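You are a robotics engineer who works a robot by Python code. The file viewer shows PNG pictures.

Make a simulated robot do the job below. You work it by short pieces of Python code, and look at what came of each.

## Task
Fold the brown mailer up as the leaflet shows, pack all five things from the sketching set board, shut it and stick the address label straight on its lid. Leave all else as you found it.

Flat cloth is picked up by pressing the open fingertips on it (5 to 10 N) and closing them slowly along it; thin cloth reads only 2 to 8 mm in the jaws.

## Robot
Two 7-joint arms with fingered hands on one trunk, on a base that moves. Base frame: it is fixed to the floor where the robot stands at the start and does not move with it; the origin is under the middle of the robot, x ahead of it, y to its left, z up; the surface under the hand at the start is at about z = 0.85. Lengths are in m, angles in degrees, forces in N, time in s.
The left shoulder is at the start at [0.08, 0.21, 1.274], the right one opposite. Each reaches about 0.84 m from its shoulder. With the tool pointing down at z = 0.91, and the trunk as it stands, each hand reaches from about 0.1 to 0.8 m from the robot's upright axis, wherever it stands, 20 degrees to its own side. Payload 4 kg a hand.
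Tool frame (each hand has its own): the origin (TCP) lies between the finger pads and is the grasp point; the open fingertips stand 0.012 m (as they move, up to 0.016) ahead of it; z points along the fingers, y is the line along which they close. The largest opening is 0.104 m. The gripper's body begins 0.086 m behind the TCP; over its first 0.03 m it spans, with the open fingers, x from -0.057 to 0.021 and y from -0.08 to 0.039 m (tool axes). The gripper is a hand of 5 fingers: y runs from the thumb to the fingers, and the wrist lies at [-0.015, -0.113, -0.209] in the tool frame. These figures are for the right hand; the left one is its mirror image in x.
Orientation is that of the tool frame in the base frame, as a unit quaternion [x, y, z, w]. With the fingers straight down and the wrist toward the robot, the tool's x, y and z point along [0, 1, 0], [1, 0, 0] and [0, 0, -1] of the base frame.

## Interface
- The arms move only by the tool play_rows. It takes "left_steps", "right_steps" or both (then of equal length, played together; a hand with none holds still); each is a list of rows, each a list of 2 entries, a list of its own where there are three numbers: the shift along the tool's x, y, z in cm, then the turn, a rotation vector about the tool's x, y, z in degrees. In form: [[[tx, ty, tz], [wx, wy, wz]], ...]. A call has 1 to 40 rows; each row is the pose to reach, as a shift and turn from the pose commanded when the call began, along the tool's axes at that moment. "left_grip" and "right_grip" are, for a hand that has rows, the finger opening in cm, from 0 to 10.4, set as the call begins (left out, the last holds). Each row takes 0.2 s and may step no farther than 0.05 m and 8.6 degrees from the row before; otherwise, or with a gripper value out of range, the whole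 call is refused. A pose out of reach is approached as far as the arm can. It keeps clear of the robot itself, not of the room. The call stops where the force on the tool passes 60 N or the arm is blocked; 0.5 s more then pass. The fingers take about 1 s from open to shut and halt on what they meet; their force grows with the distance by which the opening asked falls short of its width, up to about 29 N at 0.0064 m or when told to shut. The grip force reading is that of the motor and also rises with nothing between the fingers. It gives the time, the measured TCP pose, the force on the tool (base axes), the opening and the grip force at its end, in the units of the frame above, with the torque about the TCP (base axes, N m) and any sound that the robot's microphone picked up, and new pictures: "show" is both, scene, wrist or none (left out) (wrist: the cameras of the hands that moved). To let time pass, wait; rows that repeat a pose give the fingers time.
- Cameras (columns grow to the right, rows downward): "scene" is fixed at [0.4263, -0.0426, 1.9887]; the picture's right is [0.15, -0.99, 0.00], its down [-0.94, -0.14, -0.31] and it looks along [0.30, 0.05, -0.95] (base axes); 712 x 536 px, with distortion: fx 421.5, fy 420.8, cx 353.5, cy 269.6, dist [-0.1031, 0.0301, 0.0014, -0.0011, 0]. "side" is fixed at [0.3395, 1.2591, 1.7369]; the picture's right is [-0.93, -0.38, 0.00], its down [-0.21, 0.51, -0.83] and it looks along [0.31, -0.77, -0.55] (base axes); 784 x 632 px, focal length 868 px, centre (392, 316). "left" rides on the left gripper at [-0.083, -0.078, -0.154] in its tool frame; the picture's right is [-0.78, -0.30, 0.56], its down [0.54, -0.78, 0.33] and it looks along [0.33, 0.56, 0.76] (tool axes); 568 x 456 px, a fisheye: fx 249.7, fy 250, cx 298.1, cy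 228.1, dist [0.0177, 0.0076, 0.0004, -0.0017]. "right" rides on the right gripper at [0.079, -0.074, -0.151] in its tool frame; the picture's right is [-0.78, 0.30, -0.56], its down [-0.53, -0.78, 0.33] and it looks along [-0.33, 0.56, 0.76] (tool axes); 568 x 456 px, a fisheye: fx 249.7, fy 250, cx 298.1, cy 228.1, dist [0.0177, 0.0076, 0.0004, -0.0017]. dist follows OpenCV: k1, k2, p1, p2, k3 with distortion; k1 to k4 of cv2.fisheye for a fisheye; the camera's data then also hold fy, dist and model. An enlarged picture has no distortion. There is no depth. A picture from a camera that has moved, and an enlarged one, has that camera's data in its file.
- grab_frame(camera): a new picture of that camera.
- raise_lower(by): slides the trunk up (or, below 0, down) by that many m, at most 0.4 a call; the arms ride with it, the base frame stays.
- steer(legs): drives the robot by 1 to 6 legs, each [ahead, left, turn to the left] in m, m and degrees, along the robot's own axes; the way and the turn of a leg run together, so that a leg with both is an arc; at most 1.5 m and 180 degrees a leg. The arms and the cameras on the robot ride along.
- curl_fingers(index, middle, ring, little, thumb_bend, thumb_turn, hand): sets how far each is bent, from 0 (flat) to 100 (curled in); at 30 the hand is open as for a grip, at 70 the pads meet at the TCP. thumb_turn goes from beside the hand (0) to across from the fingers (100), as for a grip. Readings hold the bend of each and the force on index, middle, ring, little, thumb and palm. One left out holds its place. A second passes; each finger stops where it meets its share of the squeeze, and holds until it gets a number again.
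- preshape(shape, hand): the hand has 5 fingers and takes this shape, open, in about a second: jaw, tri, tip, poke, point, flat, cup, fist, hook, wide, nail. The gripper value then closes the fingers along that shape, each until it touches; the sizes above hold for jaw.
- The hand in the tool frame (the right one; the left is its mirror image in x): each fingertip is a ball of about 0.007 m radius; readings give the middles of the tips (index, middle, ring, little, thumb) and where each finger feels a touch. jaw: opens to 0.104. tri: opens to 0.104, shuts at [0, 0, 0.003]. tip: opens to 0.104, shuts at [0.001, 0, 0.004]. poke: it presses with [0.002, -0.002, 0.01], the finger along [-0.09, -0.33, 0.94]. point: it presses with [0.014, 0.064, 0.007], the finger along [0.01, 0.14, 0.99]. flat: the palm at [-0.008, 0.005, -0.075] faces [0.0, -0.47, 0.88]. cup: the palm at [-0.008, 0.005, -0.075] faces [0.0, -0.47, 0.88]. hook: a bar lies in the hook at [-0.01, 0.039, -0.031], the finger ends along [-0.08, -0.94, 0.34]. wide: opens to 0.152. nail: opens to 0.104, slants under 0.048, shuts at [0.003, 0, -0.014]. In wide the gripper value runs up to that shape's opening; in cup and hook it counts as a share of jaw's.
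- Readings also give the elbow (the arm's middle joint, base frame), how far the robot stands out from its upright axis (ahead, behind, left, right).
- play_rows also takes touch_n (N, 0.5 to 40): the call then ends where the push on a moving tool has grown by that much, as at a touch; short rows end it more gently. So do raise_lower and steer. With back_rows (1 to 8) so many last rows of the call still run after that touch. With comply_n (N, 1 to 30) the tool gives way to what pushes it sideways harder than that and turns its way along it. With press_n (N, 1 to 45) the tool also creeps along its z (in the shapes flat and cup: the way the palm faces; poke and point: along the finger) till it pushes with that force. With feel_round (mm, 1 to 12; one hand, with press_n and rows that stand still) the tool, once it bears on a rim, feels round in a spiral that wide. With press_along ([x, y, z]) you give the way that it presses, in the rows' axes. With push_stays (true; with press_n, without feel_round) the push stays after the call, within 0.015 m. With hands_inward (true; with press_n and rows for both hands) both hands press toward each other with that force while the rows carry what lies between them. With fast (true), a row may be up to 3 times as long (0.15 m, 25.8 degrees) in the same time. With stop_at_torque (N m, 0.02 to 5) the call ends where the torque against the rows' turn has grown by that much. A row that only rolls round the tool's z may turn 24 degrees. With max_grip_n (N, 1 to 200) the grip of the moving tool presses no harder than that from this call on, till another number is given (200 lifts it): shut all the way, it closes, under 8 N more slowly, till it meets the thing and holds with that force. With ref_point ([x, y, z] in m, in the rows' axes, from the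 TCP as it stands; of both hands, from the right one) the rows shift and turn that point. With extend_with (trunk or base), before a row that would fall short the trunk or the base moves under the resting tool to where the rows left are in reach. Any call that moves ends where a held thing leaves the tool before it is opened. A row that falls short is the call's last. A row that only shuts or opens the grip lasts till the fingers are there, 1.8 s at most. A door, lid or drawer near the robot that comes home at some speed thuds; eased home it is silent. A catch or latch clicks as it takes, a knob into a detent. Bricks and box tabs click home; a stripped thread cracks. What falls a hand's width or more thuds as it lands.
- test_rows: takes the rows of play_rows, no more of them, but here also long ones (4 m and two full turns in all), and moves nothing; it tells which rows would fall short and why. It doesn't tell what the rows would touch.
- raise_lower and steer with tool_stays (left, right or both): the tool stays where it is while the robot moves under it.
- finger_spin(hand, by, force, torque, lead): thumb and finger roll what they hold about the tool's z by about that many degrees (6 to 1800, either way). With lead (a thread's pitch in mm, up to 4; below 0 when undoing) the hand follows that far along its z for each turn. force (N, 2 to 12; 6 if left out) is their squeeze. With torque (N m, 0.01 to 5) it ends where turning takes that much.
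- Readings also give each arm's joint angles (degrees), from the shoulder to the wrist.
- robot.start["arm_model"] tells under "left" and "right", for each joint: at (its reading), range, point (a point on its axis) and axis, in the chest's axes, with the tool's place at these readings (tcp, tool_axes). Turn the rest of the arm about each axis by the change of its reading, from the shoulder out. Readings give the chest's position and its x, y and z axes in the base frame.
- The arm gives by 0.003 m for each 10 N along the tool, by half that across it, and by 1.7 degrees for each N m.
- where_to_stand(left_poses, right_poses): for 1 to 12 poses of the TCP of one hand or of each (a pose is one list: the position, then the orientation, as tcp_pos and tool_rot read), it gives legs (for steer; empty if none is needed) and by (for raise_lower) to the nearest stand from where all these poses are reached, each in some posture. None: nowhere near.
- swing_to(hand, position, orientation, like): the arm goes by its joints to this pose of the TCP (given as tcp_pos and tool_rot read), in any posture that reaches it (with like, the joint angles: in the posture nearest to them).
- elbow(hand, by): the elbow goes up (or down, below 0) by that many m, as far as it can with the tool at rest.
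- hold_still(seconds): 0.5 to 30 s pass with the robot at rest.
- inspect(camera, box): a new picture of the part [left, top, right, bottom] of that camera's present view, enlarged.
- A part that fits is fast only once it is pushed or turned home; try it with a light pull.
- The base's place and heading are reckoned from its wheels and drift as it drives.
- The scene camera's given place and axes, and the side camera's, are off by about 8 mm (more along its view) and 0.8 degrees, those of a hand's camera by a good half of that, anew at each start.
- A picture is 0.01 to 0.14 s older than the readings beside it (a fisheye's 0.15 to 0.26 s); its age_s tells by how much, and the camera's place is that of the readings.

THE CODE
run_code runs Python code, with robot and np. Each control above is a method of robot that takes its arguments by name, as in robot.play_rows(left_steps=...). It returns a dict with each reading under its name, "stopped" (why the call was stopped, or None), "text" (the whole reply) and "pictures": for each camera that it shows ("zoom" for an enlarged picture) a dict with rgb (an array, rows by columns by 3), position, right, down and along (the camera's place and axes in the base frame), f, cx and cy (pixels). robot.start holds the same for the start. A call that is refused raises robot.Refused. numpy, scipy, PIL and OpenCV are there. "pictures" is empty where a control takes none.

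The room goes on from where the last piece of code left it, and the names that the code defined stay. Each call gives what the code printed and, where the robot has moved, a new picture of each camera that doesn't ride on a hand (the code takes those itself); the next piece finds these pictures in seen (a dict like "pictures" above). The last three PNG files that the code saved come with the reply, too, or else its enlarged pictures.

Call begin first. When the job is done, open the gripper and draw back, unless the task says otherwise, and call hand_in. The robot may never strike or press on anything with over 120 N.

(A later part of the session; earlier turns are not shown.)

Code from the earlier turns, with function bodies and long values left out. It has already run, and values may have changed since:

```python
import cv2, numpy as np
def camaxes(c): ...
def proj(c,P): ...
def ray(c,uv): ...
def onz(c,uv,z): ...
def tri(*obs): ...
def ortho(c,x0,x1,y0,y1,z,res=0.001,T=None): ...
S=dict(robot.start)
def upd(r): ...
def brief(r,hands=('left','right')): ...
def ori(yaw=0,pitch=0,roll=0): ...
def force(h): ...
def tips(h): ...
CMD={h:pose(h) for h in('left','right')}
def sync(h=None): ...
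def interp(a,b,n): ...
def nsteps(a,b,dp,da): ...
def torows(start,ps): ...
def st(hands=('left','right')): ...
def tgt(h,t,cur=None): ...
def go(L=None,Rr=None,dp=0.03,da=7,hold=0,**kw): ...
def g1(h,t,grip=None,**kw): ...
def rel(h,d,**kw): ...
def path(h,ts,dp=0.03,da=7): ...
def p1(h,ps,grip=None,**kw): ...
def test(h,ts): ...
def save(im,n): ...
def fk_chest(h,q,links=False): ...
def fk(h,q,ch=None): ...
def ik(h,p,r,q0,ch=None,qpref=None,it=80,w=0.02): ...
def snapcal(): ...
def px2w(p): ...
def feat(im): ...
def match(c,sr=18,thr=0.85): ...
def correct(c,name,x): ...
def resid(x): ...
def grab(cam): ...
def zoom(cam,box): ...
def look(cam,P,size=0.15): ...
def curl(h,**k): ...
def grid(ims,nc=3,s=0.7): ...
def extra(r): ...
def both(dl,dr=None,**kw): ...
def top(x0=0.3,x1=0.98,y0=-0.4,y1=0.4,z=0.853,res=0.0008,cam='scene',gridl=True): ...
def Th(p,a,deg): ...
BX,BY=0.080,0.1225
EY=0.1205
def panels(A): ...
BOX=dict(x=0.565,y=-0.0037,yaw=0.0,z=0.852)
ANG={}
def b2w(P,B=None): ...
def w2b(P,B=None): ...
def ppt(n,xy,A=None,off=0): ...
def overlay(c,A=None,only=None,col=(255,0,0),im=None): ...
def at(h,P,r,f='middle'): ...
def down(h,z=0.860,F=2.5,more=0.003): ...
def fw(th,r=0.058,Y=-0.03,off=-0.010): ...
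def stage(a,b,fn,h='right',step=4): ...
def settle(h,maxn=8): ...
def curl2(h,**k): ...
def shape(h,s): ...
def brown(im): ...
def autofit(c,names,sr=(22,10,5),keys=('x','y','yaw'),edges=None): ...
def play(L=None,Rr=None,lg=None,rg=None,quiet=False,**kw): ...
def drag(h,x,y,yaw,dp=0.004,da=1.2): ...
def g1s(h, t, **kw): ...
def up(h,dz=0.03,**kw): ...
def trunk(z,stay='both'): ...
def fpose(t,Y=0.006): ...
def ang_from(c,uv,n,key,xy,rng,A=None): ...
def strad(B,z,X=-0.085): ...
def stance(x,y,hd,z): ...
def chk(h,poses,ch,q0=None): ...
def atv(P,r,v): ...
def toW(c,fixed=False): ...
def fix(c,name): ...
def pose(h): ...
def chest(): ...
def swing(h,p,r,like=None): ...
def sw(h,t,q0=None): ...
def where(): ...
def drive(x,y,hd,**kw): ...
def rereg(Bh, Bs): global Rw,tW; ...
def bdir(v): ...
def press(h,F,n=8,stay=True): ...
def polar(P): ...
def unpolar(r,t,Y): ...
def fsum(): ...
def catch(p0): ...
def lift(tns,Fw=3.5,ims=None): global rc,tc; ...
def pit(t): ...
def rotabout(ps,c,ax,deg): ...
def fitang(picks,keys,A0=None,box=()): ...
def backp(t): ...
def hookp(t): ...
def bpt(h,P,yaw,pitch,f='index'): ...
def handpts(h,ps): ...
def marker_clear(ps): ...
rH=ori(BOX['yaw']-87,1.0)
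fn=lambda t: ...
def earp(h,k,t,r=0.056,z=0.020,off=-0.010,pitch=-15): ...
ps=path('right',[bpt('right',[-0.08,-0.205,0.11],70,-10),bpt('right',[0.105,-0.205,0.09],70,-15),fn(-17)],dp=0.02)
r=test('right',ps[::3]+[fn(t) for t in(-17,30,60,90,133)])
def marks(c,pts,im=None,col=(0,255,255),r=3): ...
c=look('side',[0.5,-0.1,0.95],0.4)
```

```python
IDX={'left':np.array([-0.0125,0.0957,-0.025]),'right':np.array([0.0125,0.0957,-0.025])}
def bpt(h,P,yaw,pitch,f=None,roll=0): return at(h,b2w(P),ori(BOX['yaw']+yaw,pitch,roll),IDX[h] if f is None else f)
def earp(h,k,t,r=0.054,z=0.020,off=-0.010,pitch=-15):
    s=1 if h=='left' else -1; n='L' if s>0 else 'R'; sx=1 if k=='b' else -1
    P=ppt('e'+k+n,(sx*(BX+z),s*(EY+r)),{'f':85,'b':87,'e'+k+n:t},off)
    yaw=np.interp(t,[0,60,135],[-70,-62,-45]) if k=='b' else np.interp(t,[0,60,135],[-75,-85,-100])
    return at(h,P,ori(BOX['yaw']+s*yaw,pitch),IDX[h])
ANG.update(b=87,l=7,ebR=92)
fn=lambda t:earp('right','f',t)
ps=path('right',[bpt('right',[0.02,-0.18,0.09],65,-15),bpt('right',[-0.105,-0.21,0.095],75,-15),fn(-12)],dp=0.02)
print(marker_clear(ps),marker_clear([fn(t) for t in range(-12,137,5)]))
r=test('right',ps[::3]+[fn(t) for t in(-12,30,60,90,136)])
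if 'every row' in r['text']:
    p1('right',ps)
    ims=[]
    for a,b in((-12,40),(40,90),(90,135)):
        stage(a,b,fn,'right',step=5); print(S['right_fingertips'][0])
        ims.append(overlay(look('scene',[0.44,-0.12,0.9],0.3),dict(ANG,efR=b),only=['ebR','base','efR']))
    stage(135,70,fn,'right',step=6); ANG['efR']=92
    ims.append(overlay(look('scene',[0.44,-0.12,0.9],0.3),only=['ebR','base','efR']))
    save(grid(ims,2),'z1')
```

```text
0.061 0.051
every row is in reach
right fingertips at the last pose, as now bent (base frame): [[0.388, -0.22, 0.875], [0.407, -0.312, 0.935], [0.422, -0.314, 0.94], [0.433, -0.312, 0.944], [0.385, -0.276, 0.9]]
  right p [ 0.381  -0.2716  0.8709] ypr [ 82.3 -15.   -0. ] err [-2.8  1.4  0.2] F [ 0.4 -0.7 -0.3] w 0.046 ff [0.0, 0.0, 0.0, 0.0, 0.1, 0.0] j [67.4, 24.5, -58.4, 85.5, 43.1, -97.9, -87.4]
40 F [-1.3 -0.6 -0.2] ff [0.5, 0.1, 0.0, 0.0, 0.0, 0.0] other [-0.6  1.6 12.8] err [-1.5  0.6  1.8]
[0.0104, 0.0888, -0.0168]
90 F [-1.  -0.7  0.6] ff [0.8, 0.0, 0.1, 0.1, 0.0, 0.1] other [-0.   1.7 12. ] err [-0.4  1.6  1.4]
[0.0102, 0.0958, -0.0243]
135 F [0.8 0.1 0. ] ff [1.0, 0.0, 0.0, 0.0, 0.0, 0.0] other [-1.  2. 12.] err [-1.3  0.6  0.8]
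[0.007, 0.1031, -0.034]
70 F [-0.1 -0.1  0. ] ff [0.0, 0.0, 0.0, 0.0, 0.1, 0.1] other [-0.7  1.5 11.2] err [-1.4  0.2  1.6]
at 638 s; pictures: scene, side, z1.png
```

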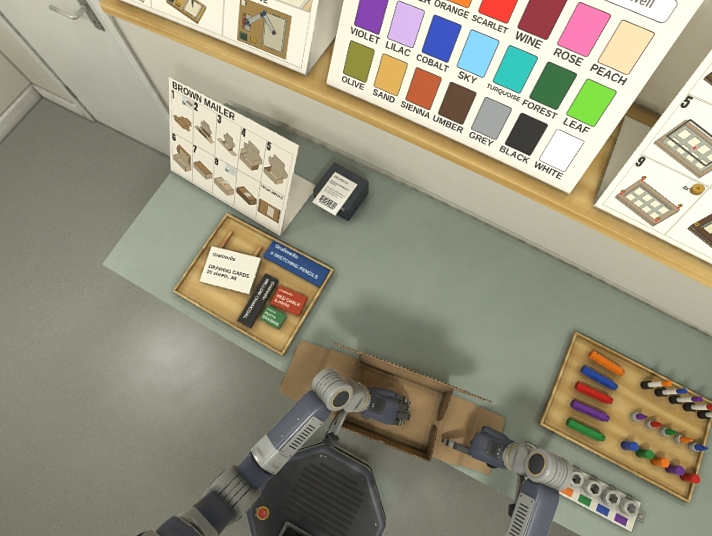

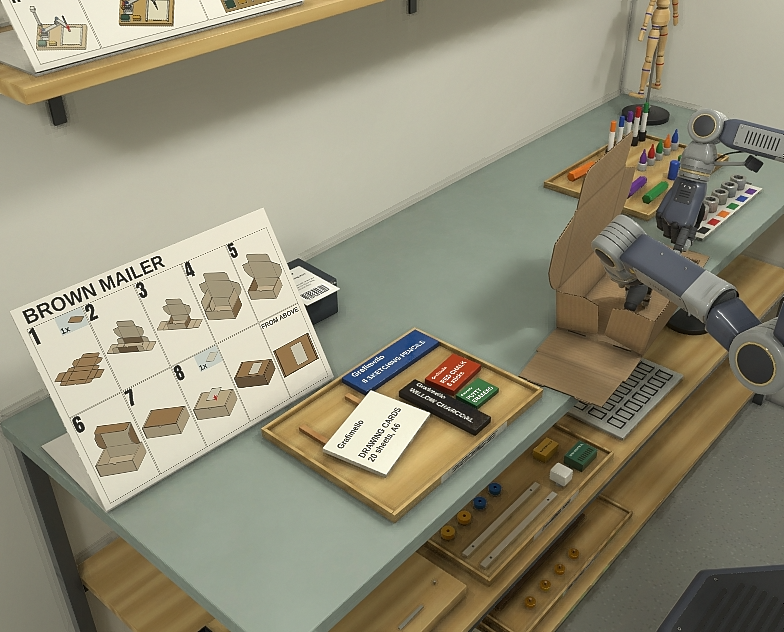

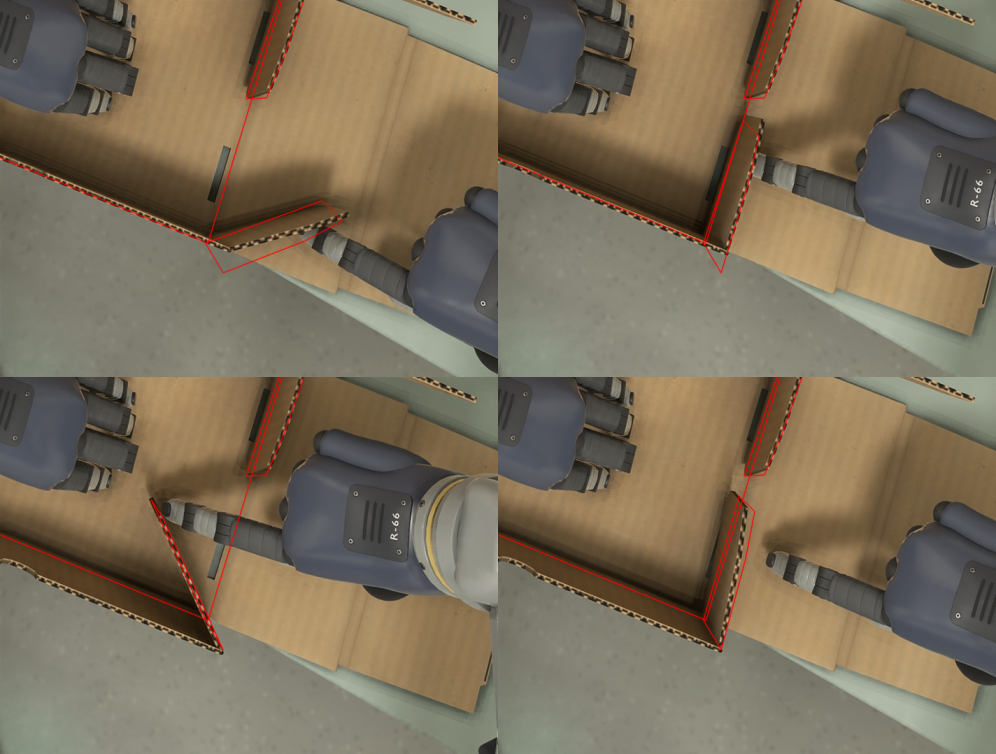

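```python
ANG.update(efR=97,efL=95,f=84)
g1('right',bpt('right',[-0.08,-0.19,0.13],75,-5),quiet=True)
g1('right',(b2w([-0.12,-0.22,0.14]),ori(BOX['yaw']+75,5)),quiet=True)
up('left',0.02,hold=2)
g1('left',(b2w([-0.035,0.028,0.11]),ori(BOX['yaw']-87,1)),dp=0.015,quiet=True)
g1('left',(b2w([-0.16,0.26,0.12]),ori(BOX['yaw']-40,10)),quiet=True)
shape('right','wide'); shape('left','flat')
c=look('scene',[0.48,0,0.88],0.7); autofit(c,['iR','sR','iL','sL'],sr=(10,5))
save(overlay(c),'z1'); save(overlay(look('side',[0.47,0.1,0.95],0.5)),'z2')
```

```text
!! resync left [-1.6 -0.6 -5.5] 0.7
right [14.0, 16.0, 13.0, 0.0, 0.0, 100.0] [[0.0058, 0.0821, -0.0135], [-0.0107, 0.0827, -0.0139], [-0.0284, 0.0831, -0.017], [-0.0457, 0.0781, -0.0388], [-0.0005, -0.084, -0.0149]]
left [1.0, 0.0, 0.0, 1.0, 70.0, 0.0] [[-0.0116, 0.0928, -0.0207], [0.0115, 0.1059, -0.0199], [0.0329, 0.0971, -0.0241], [0.0538, 0.0751, -0.0362], [-0.041, 0.0558, -0.0459]]
fit {'x': 0.465, 'y': 0.01, 'yaw': 7.6645, 'z': 0.852} n 131 / 148 med 0.5827522983482256
at 650 s; pictures: scene, side, z1.png, z2.png
```

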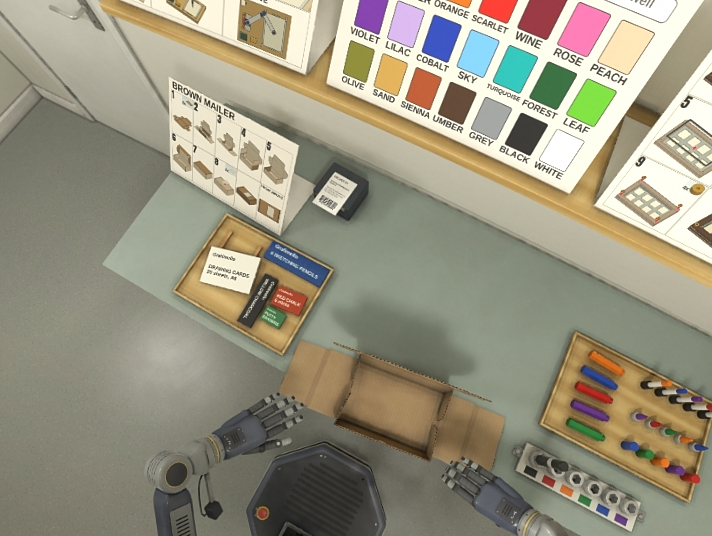

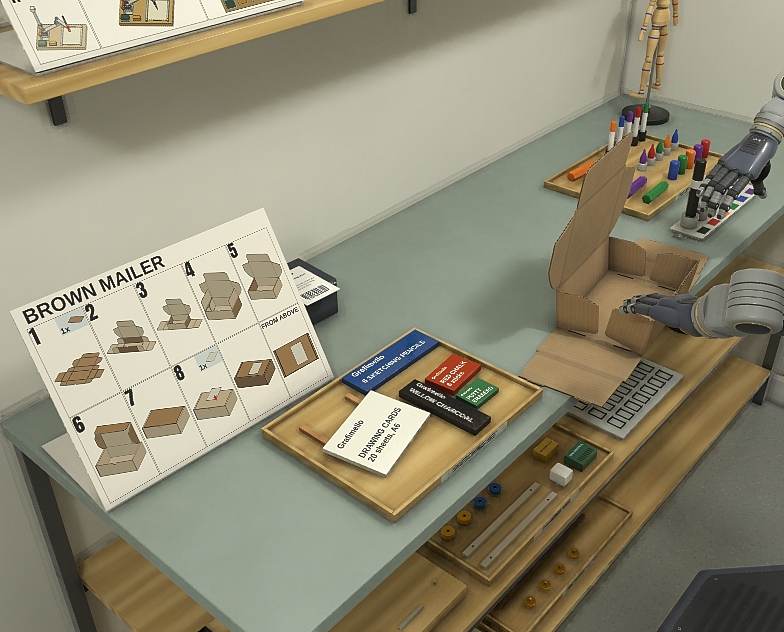

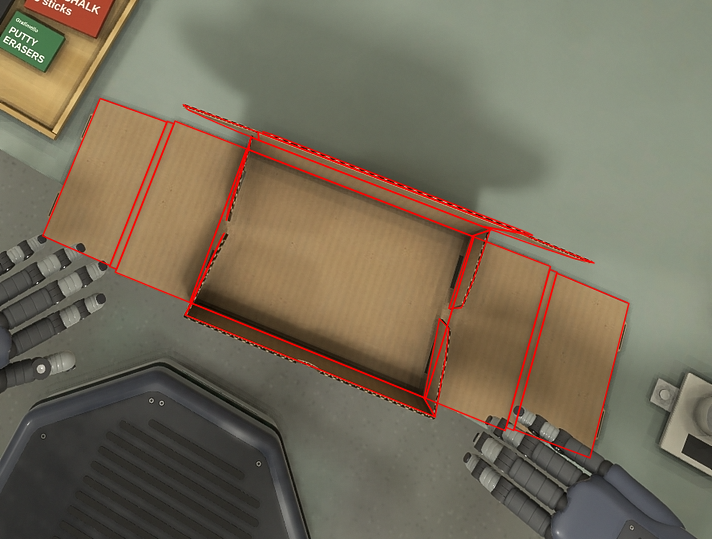

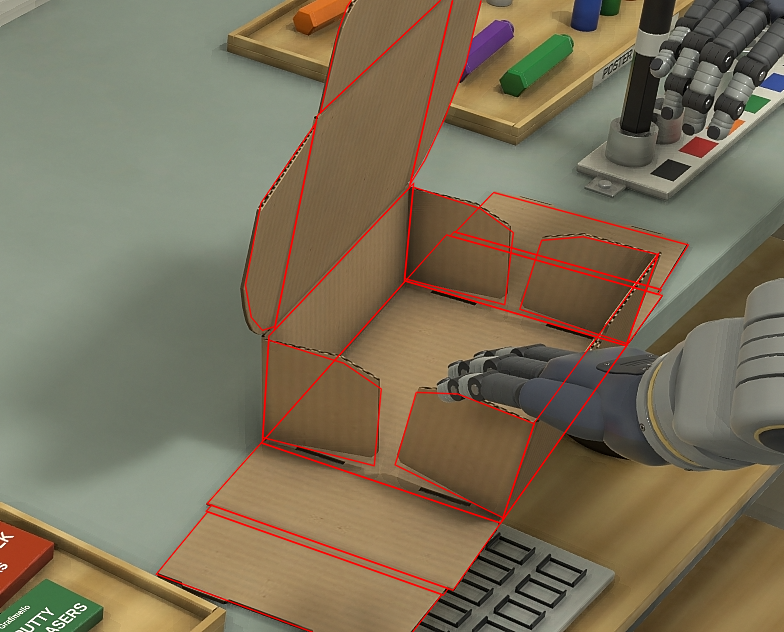

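```python
ANG.update(b=86,l=8)
def holder(h,Y,op=8.5,X=-0.025,F=14):
    s=1 if h=='left' else -1; rH=ori(BOX['yaw']-s*87,0.8)
    g1(h,(b2w([X-0.02,Y+s*0.06,0.125]),rH),grip=op,quiet=True)
    g1(h,(b2w([X,Y,0.11]),rH),dp=0.02,quiet=True)
    g1(h,(b2w([X,Y,0.03]),rH),dp=0.012,quiet=True)
    down(h,F=4,more=0); press(h,F); print(w2b(tips(h)))
holder('right',-0.048)
curl2('left',index=8,middle=8,ring=10,little=10)
MID={'left':np.array(S['left_fingertips'][1])}
def sidep(h,t,r=0.125):
    s=1 if h=='left' else -1; a=np.radians(t)
    X=np.interp(t,[0,15,40,90],[-0.052,-0.045,-0.025,-0.01]); Y=BY+r*np.cos(a)+0.010*np.sin(a); z=r*np.sin(a)-0.010*np.cos(a)
    return at(h,b2w([X,s*Y,z]),ori(BOX['yaw']+s*np.interp(t,[10,85],[-12,-75]),np.interp(t,[0,40,90],[24,20,12])),MID[h])
fn=lambda t:sidep('left',t)
p0=fn(-7); print(p0[0]+p0[1].apply(np.array(S['left_fingertips'])))
pre=(p0[0]+[-0.06,0,0],p0[1]); hi=(pre[0]+[0,0,0.1],pre[1])
test('left',[hi,pre,p0]+[fn(t) for t in(10,30,50,70,95)])
```

```text
>> stopped in row 7 (right hand): the force on the tool changed by as much as was asked; the commanded pose now lies on the row's line, as far along as the tool got
  right p [ 0.4468 -0.0399  0.8642] ypr [94.6  0.8  0.1] err [0. 0. 0.] F [-1.2 -0.9  1.7] w 0.084 ff [0.0, 2.6, 0.1, 0.1, 0.2, 0.0] j [34.1, 37.4, -67.2, 69.0, 70.7, -74.3, -75.5]
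[[ 0.437   0.0094  0.8599]
 [ 0.4548  0.0104  0.8612]
 [ 0.4693  0.012   0.8651]
 [ 0.4854  0.0132  0.8809]
 [ 0.4517 -0.0902  0.8596]]
  right p [ 0.4467 -0.0394  0.864 ] ypr [94.4  0.8 -0.2] err [0. 0. 0.] F [-0.9 -1.1 15.2] w 0.0865 ff [0.2, 7.5, 0.0, 0.0, 7.6, 0.1] j [34.1, 37.2, -67.1, 68.9, 70.5, -74.0, -75.5]
[[-0.0277  0.0036  0.0077]
 [-0.01    0.0021  0.0091]
 [ 0.0046  0.0017  0.0131]
 [ 0.0206  0.0007  0.029 ]
 [-0.0279 -0.0971  0.0082]]
left [5.0, 6.0, 10.0, 7.0, 73.0, 6.0] [[-0.0105, 0.0896, -0.017], [0.011, 0.0973, -0.0105], [0.0299, 0.0863, -0.0144], [0.053, 0.0709, -0.0313], [-0.041, 0.0558, -0.0459]]
[[0.3695 0.2256 0.8296]
 [0.3807 0.2463 0.8268]
 [0.3706 0.266  0.8259]
 [0.3514 0.2906 0.8351]
 [0.3247 0.1984 0.8423]]
every row is in reach
left fingertips at the last pose, as now bent (base frame): [[0.435, -0.013, 0.982], [0.456, -0.02, 0.976], [0.475, -0.008, 0.978], [0.496, 0.012, 0.991], [0.401, 0.024, 1.004]]
at 662 s; pictures: scene, side
```

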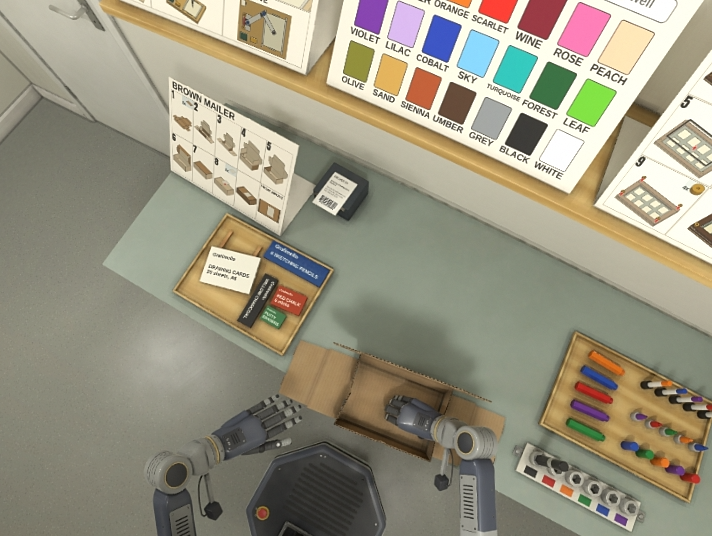

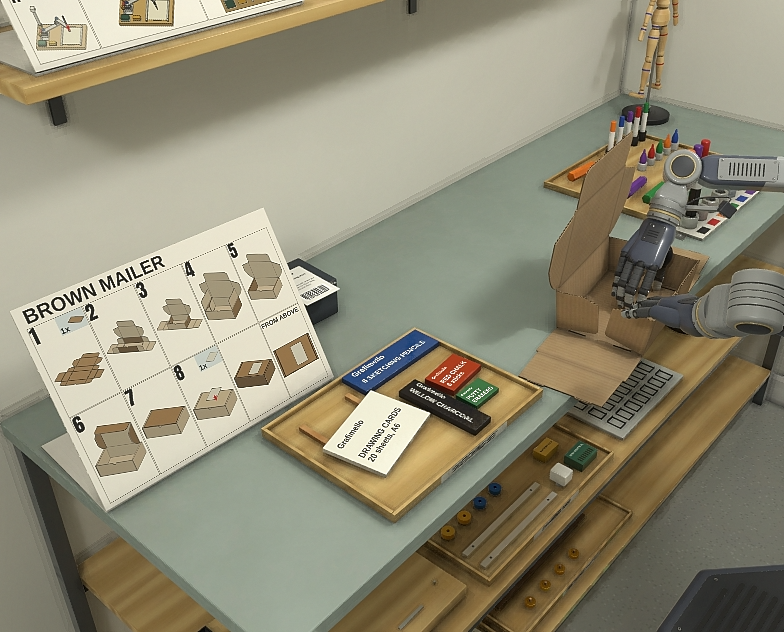

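```python
p1('left',path('left',[hi,pre],dp=0.03)+interp(pre,p0,5))
ims=[]
for a,b in((-7,15),(15,45),(45,75),(75,93)):
    stage(a,b,fn,'left',step=3)
    ims.append(overlay(grab('right'),dict(ANG,sL=b-5,pL=6,iL=6),only=['sL','pL','iL']))
    ims.append(overlay(look('scene',[0.45,0.17,0.92],0.35),dict(ANG,sL=b-5,pL=6,iL=6),only=['sL','pL','iL']))
save(grid(ims[1::2],2),'z1'); save(look('right',b2w([0,0.12,0.07]),0.3),'z2')
```

```text
left p [0.2941 0.2415 0.7765] ypr [-4.  23.8 -0.1] err [-1.4 -0.2 -1.2] F [ 0.5 -0.   0.2] w 0.0393 ff [0.0, 0.0, 0.0, 0.0, 0.1, 0.1] j [15.0, -37.8, 3.9, 89.0, 111.3, -22.1, -121.8]
15 F [-0.2  0.5 -1.2] ff [1.5, 0.0, 0.0, 0.0, 0.0, 0.0] other [-1.2 -1.2 13.8] err [-0.8  1.8 -1.8]
45 F [ 0.2  0.8 -0.6] ff [1.1, 0.0, 0.0, 0.0, 0.0, 0.0] other [-0.5 -2.  13.6] err [-0.3  0.7 -1.6]
75 F [-0.4 -0.   0.3] ff [0.9, 0.0, 0.0, 0.0, 0.0, 0.1] other [-2.1 -2.4 14.7] err [-0.1 -0.8 -0.3]
93 F [ 0.2  0.4 -1. ] ff [0.7, 0.0, 0.0, 0.0, 0.0, 0.0] other [-2.1 -1.3 14.1] err [-1.8 -0.4 -0.4]
at 677 s; pictures: scene, side, z1.png, z2.png
```

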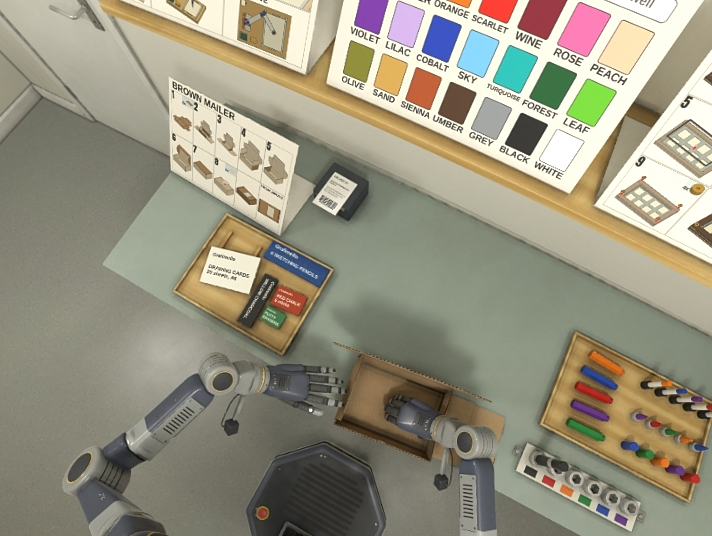

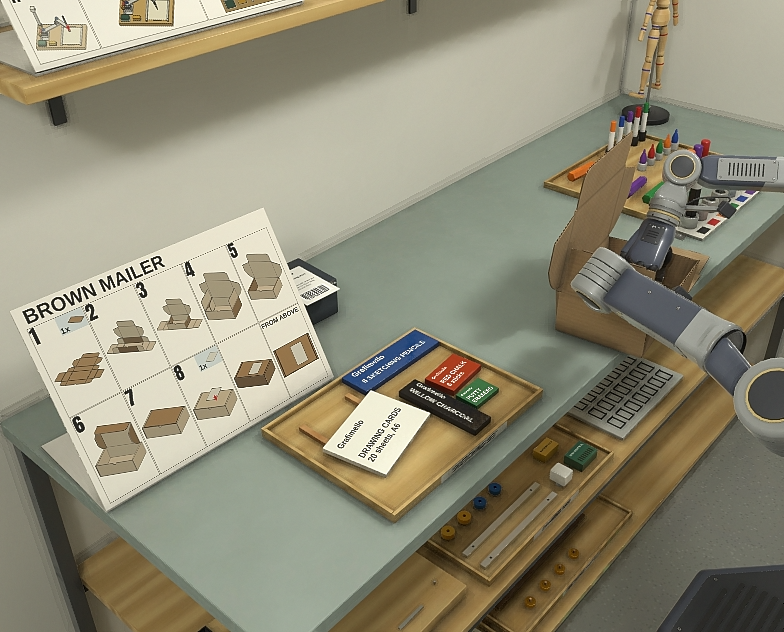

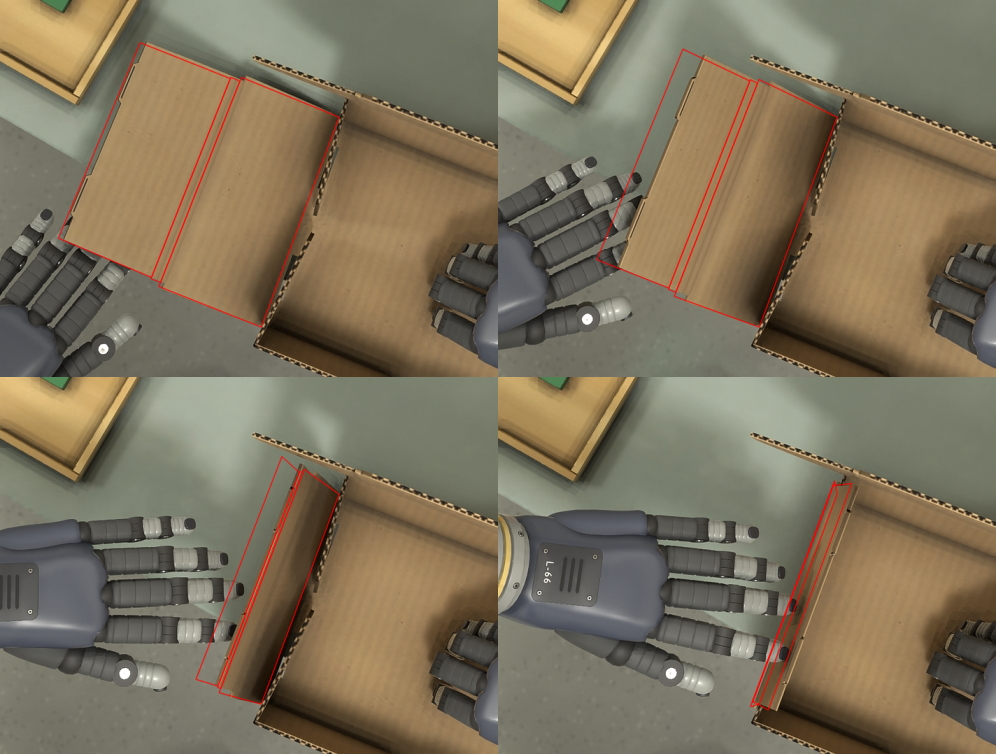

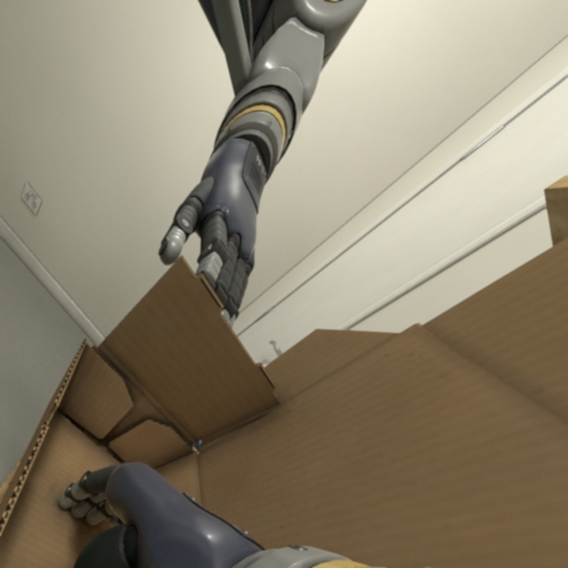

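```python
def uw(s,u,w,X): return b2w([X,s*(BY-u),w])
def rollpt(psi,rho=0.055):
    a=np.radians(psi); p=a/2
    hx,hz=0.0075*np.sin(p),0.080+0.0075*np.cos(p)
    return hx+rho*np.sin(a)-0.0095*np.cos(a), hz+rho*np.cos(a)+0.0095*np.sin(a)
def rollflat(h,psi):
    s=1 if h=='left' else -1; u,w=rollpt(psi,np.interp(psi,[15,50],[0.042,0.052]))
    return at(h,uw(s,u,w,-0.005),ori(BOX['yaw']+s*np.interp(psi,[15,45],[-75,-88]),np.interp(psi,[15,100],[12,-8])),MID[h])
fn=lambda t:rollflat('left',t)
g1('left',fn(18),dp=0.004,quiet=True)
ims=[]
for a,b in((18,50),(50,80),(80,105)):
    stage(a,b,fn,'left',step=4)
    ims.append(look('right',b2w([-0.03,0.10,0.08]),0.2))
save(grid(ims,3,1),'z2'); save(overlay(look('scene',[0.45,0.12,0.92],0.3),dict(ANG,sL=90,pL=52,iL=52),only=['sL','pL','iL']),'z1')
```

```text
>> left hand out of reach, approached as far as the arm can: row 5 (row 5: joint 1 at its end (1 is at the shoulder); short by 0.007 m and 3.0 degrees)
  !! resync left [-12.3  13.   -2.2] 7.5
50 F [-1.   1.   0.1] ff [0.0, 1.8, 0.0, 0.0, 0.0, 0.0] other [-1.1 -2.2 12.9] err [0. 0. 0.]
  >> left hand out of reach, approached as far as the arm can: row 1 (row 1: joint 1 at its end (1 is at the shoulder); short by 0.02 m and 8.0 degrees)
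  !! resync left [-13.9  28.7   9.5] 13.1
80 F [0.4 1.6 1.8] ff [0.0, 1.6, 0.0, 0.0, 0.0, 0.1] other [-0.9 -1.1 13.4] err [0. 0. 0.]
Traceback (most recent call last):
  File "code76", line 14, in <module>
    stage(a,b,fn,'left',step=4)
    ~~~~~^^^^^^^^^^^^^^^^^^^^^^
  File "code24", line 6, in stage
    r=p1(h,ps+[ps[-1]]*3,quiet=True)
  File "code6", line 76, in p1
    return play(L=ps,lg=grip,**kw) if h=='left' else play(Rr=ps,rg=grip,**kw)
           ~~~~^^^^^^^^^^^^^^^^^^^
  File "code29", line 15, in play
    r=upd(robot.play_rows(**a))
          ~~~~~~~~~~~~~~~^^^^^
Refused: row 1 steps farther than a row can; nothing moved
at 681 s; pictures: scene, side, 657_zoom.png, 660_zoom.png
```

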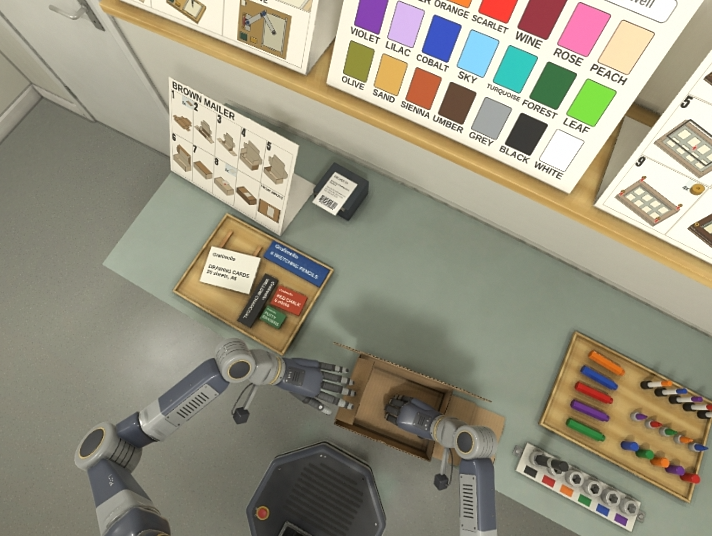

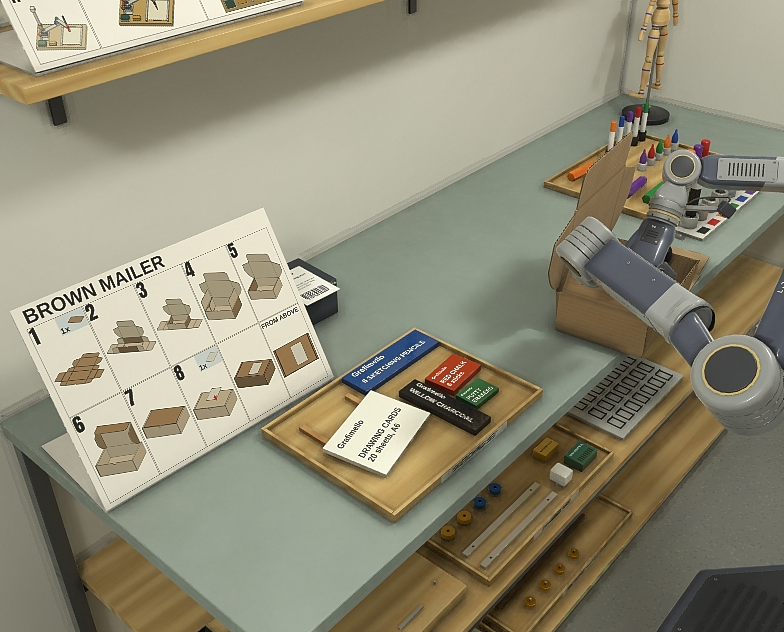

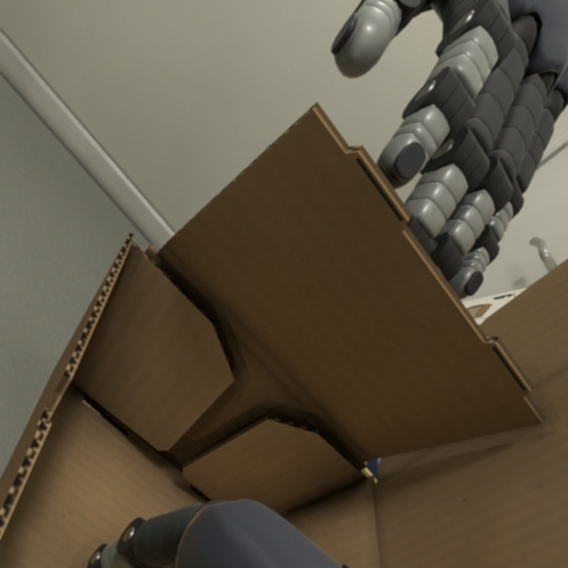

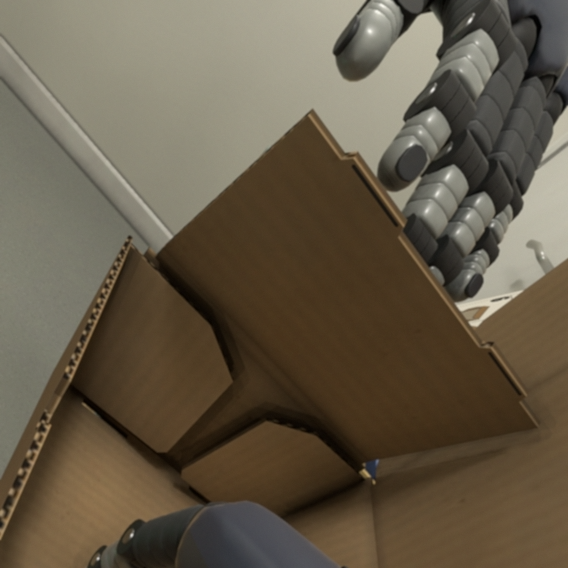

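```python
st(('left',))
rel('left',bdir([-0.01,0.12,0.0]),dp=0.01)
rel('left',bdir([-0.02,0.03,0.05]),dp=0.02,quiet=True)
sw('left',(b2w([-0.02,0.27,0.15]),ori(BOX['yaw']-88,25)))
shape('left','jaw')
g1('left',CMD['left'],grip=6.5,hold=5,quiet=True); print(S['left_fingertips'])
ANG.update(sL=62,pL=10,iL=10)
cr=look('right',b2w([-0.03,0.14,0.08]),0.25); cc=look('scene',[0.45,0.14,0.92],0.3)
save(overlay(cr,only=['sL','pL','iL']),'z2'); save(overlay(cc,only=['sL','pL','iL','base']),'z1')
```

```text
left p [0.4098 0.2001 0.9607] ypr [-74.3   8.4   0. ] err [0. 0. 0.] F [0.4 1.6 1.8] w 0.0334 ff [0.0, 1.6, 0.0, 0.0, 0.0, 0.1] j [-106.0, -50.4, 87.7, 96.0, 88.3, -65.7, -59.9]
  left p [0.3839 0.3188 0.9611] ypr [-74.2   8.1  -0. ] err [0.1 1.1 0.4] F [-0.5 -0.4  0.8] w 0.0334 ff [0.1, 0.0, 0.1, 0.1, 0.0, 0.0] j [-92.7, -54.0, 90.5, 88.9, 97.8, -77.7, -77.9]
ik [ 78.  47. -75.  80. 107. -88. -84.] 0.0 elbow [0.0933 0.4546 1.1096]
  left p [0.4099 0.2757 1.0025] ypr [-80.1  25.2  -0.1] err [0.7 0.7 0.5] F [ 1.5 -0.4 -0.2] w 0.0335 ff [0.0, 0.1, 0.0, 0.1, 0.0, 0.1] j [77.3, 43.8, -71.3, 80.9, 103.2, -90.5, -83.5]
left [30.0, 30.0, 30.0, 30.0, 33.0, 97.0] [[-0.0055, 0.0591, 0.0033], [0.0107, 0.0588, 0.0025], [0.0276, 0.0596, -0.0005], [0.0429, 0.0571, -0.0189], [-0.0001, -0.0588, 0.0013]]
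[[-0.0057, 0.039, 0.0037], [0.0107, 0.0405, 0.004], [0.0268, 0.0395, 0.0], [0.0431, 0.0427, -0.0112], [0.0, -0.04, 0.0028]]
at 695 s; pictures: scene, side, z2.png, z1.png
```

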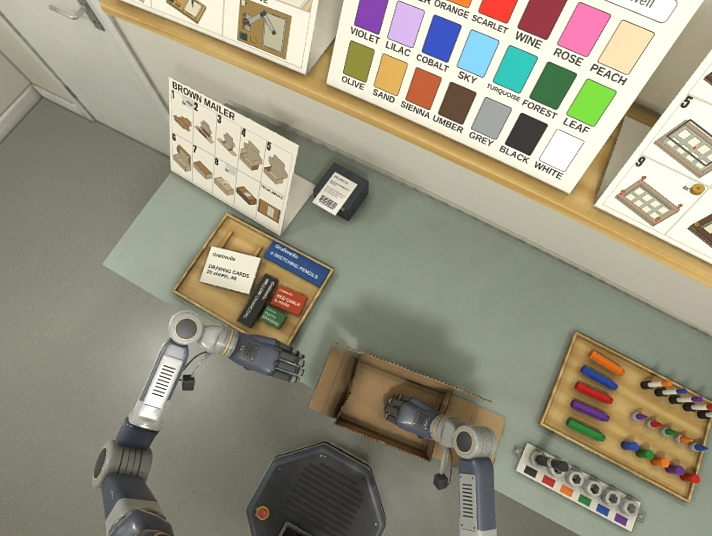

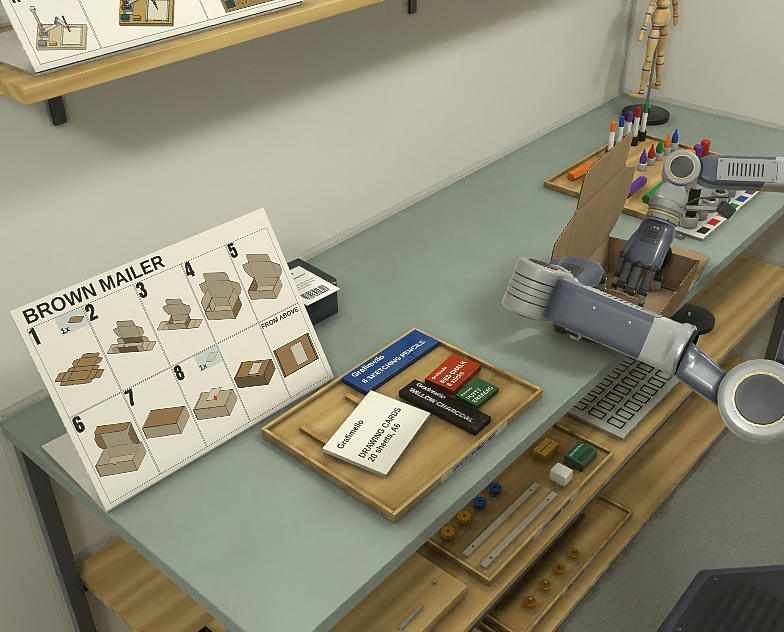

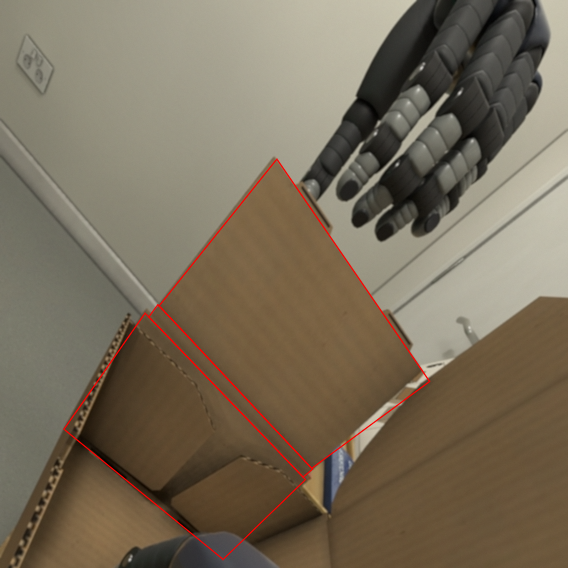

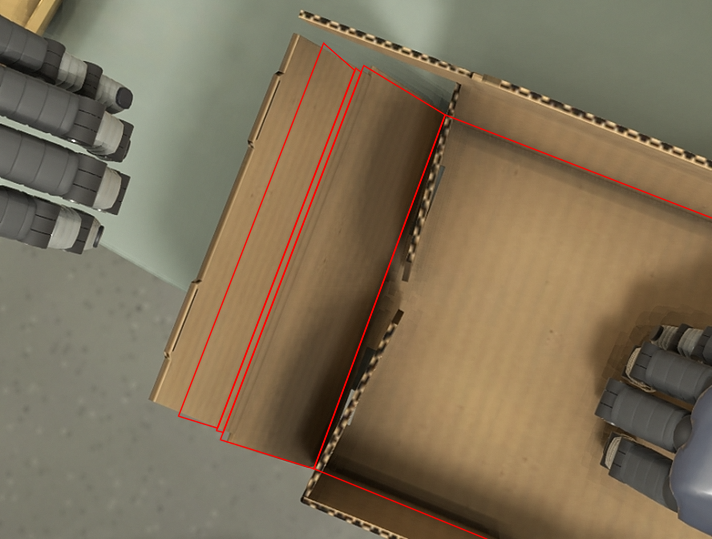

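```python
def jawtip(h,g): return np.array([0.0025*(1 if h=='left' else -1),g/2,0.004])
def jawp(h,u,w,pitch,g=0.08,X=-0.008):
    s=1 if h=='left' else -1
    return at(h,uw(s,u,w,X),ori(BOX['yaw']-s*90,pitch),jawtip(h,g))
def rollA(h,t):
    # t<0: the outer wall still leans out by -t degrees; t>=0: roll angle
    if t<20:
        sa=np.radians(np.interp(t,[-35,20],[35,0])); psi=np.interp(t,[-35,-20,20],[3,10,20]); u,w=rollpt(psi,0.052)
        u,w=u*np.cos(sa)-w*np.sin(sa),u*np.sin(sa)+w*np.cos(sa)
    else: u,w=rollpt(t,np.interp(t,[20,60],[0.052,0.055]))
    return jawp(h,u,w,np.interp(t,[-35,20,90],[42,30,30]))
fn=lambda t:rollA('left',t)
r=test('left',[fn(t) for t in(-35,0,20,50,90)]+[jawp('left',0.055,0.055,0,0.064),jawp('left',0.017,0.025,-10,0.027)])
p=fn(-35); print(w2b(p[0]+p[1].apply(np.array(S['left_fingertips']))))
if 'every row' in r['text']:
    g1('left',fn(-35),dp=0.012,max_grip_n=20)
    ims=[]
    for a,b in((-35,20),(20,55),(55,90)):
        stage(a,b,fn,'left',step=4); print(w2b(tips('left'))[[0,1,4]].ravel(),S['left_joint angles'])
        ims.append(look('right',b2w([-0.03,0.10,0.08]),0.2))
    save(grid(ims,3,1),'z2'); save(overlay(look('scene',[0.45,0.12,0.92],0.3),dict(ANG,sL=90,pL=45,iL=45),only=['sL','pL','iL']),'z1'); save(grab('left'),'z3')
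```

```text
every row is in reach
left fingertips at the last pose, as now bent (base frame): [[0.443, -0.06, 0.873], [0.459, -0.064, 0.872], [0.475, -0.068, 0.876], [0.489, -0.075, 0.888], [0.464, 0.015, 0.887]]
[[-0.0162  0.2091  0.1104]
 [ 0.0002  0.2078  0.1112]
 [ 0.0163  0.2112  0.1135]
 [ 0.0326  0.2163  0.124 ]
 [-0.0105  0.2684  0.0582]]
  left p [0.4216 0.2461 0.9394] ypr [-82.3  42.    0.1] err [-1.  -1.   0.3] F [ 0.1 -0.1  0.7] w 0.0653 ff [0.0, 0.0, 0.0, 0.1, 0.0, 0.0] j [68.0, 37.1, -68.1, 57.5, 112.9, -93.7, -104.9]
20 F [0.5 0.8 0.7] ff [1.3, 0.0, 0.0, 0.0, 0.0, 0.0] other [ 0.  -0.6 13.9] err [ 0.2 -0.8  0.4]
[-0.0161  0.1125  0.1397  0.0003  0.1111  0.1401 -0.0105  0.1814  0.101 ] [64.7, 36.8, -74.1, 80.5, 101.2, -77.3, -82.5]
55 F [-0.2  1.6  1.4] ff [0.1, 1.7, 0.0, 0.0, 0.0, 0.0] other [ 0.1  1.1 14.6] err [-0.2 -0.9  0.6]
[-0.0171  0.079   0.1266 -0.0005  0.08    0.1264 -0.0109  0.1487  0.0873] [60.4, 34.6, -74.2, 79.7, 99.0, -73.2, -82.4]
90 F [-0.4  1.5  1.8] ff [0.0, 1.9, 0.0, 0.0, 0.3, 0.0] other [ 0.1  0.6 14. ] err [0.1 0.3 1.5]
[-0.0167  0.0626  0.0966  0.0003  0.0612  0.098  -0.0104  0.1332  0.0574] [57.4, 32.9, -75.3, 75.1, 99.1, -69.7, -86.5]
at 706 s; pictures: scene, side, z2.png, z1.png, z3.png
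```

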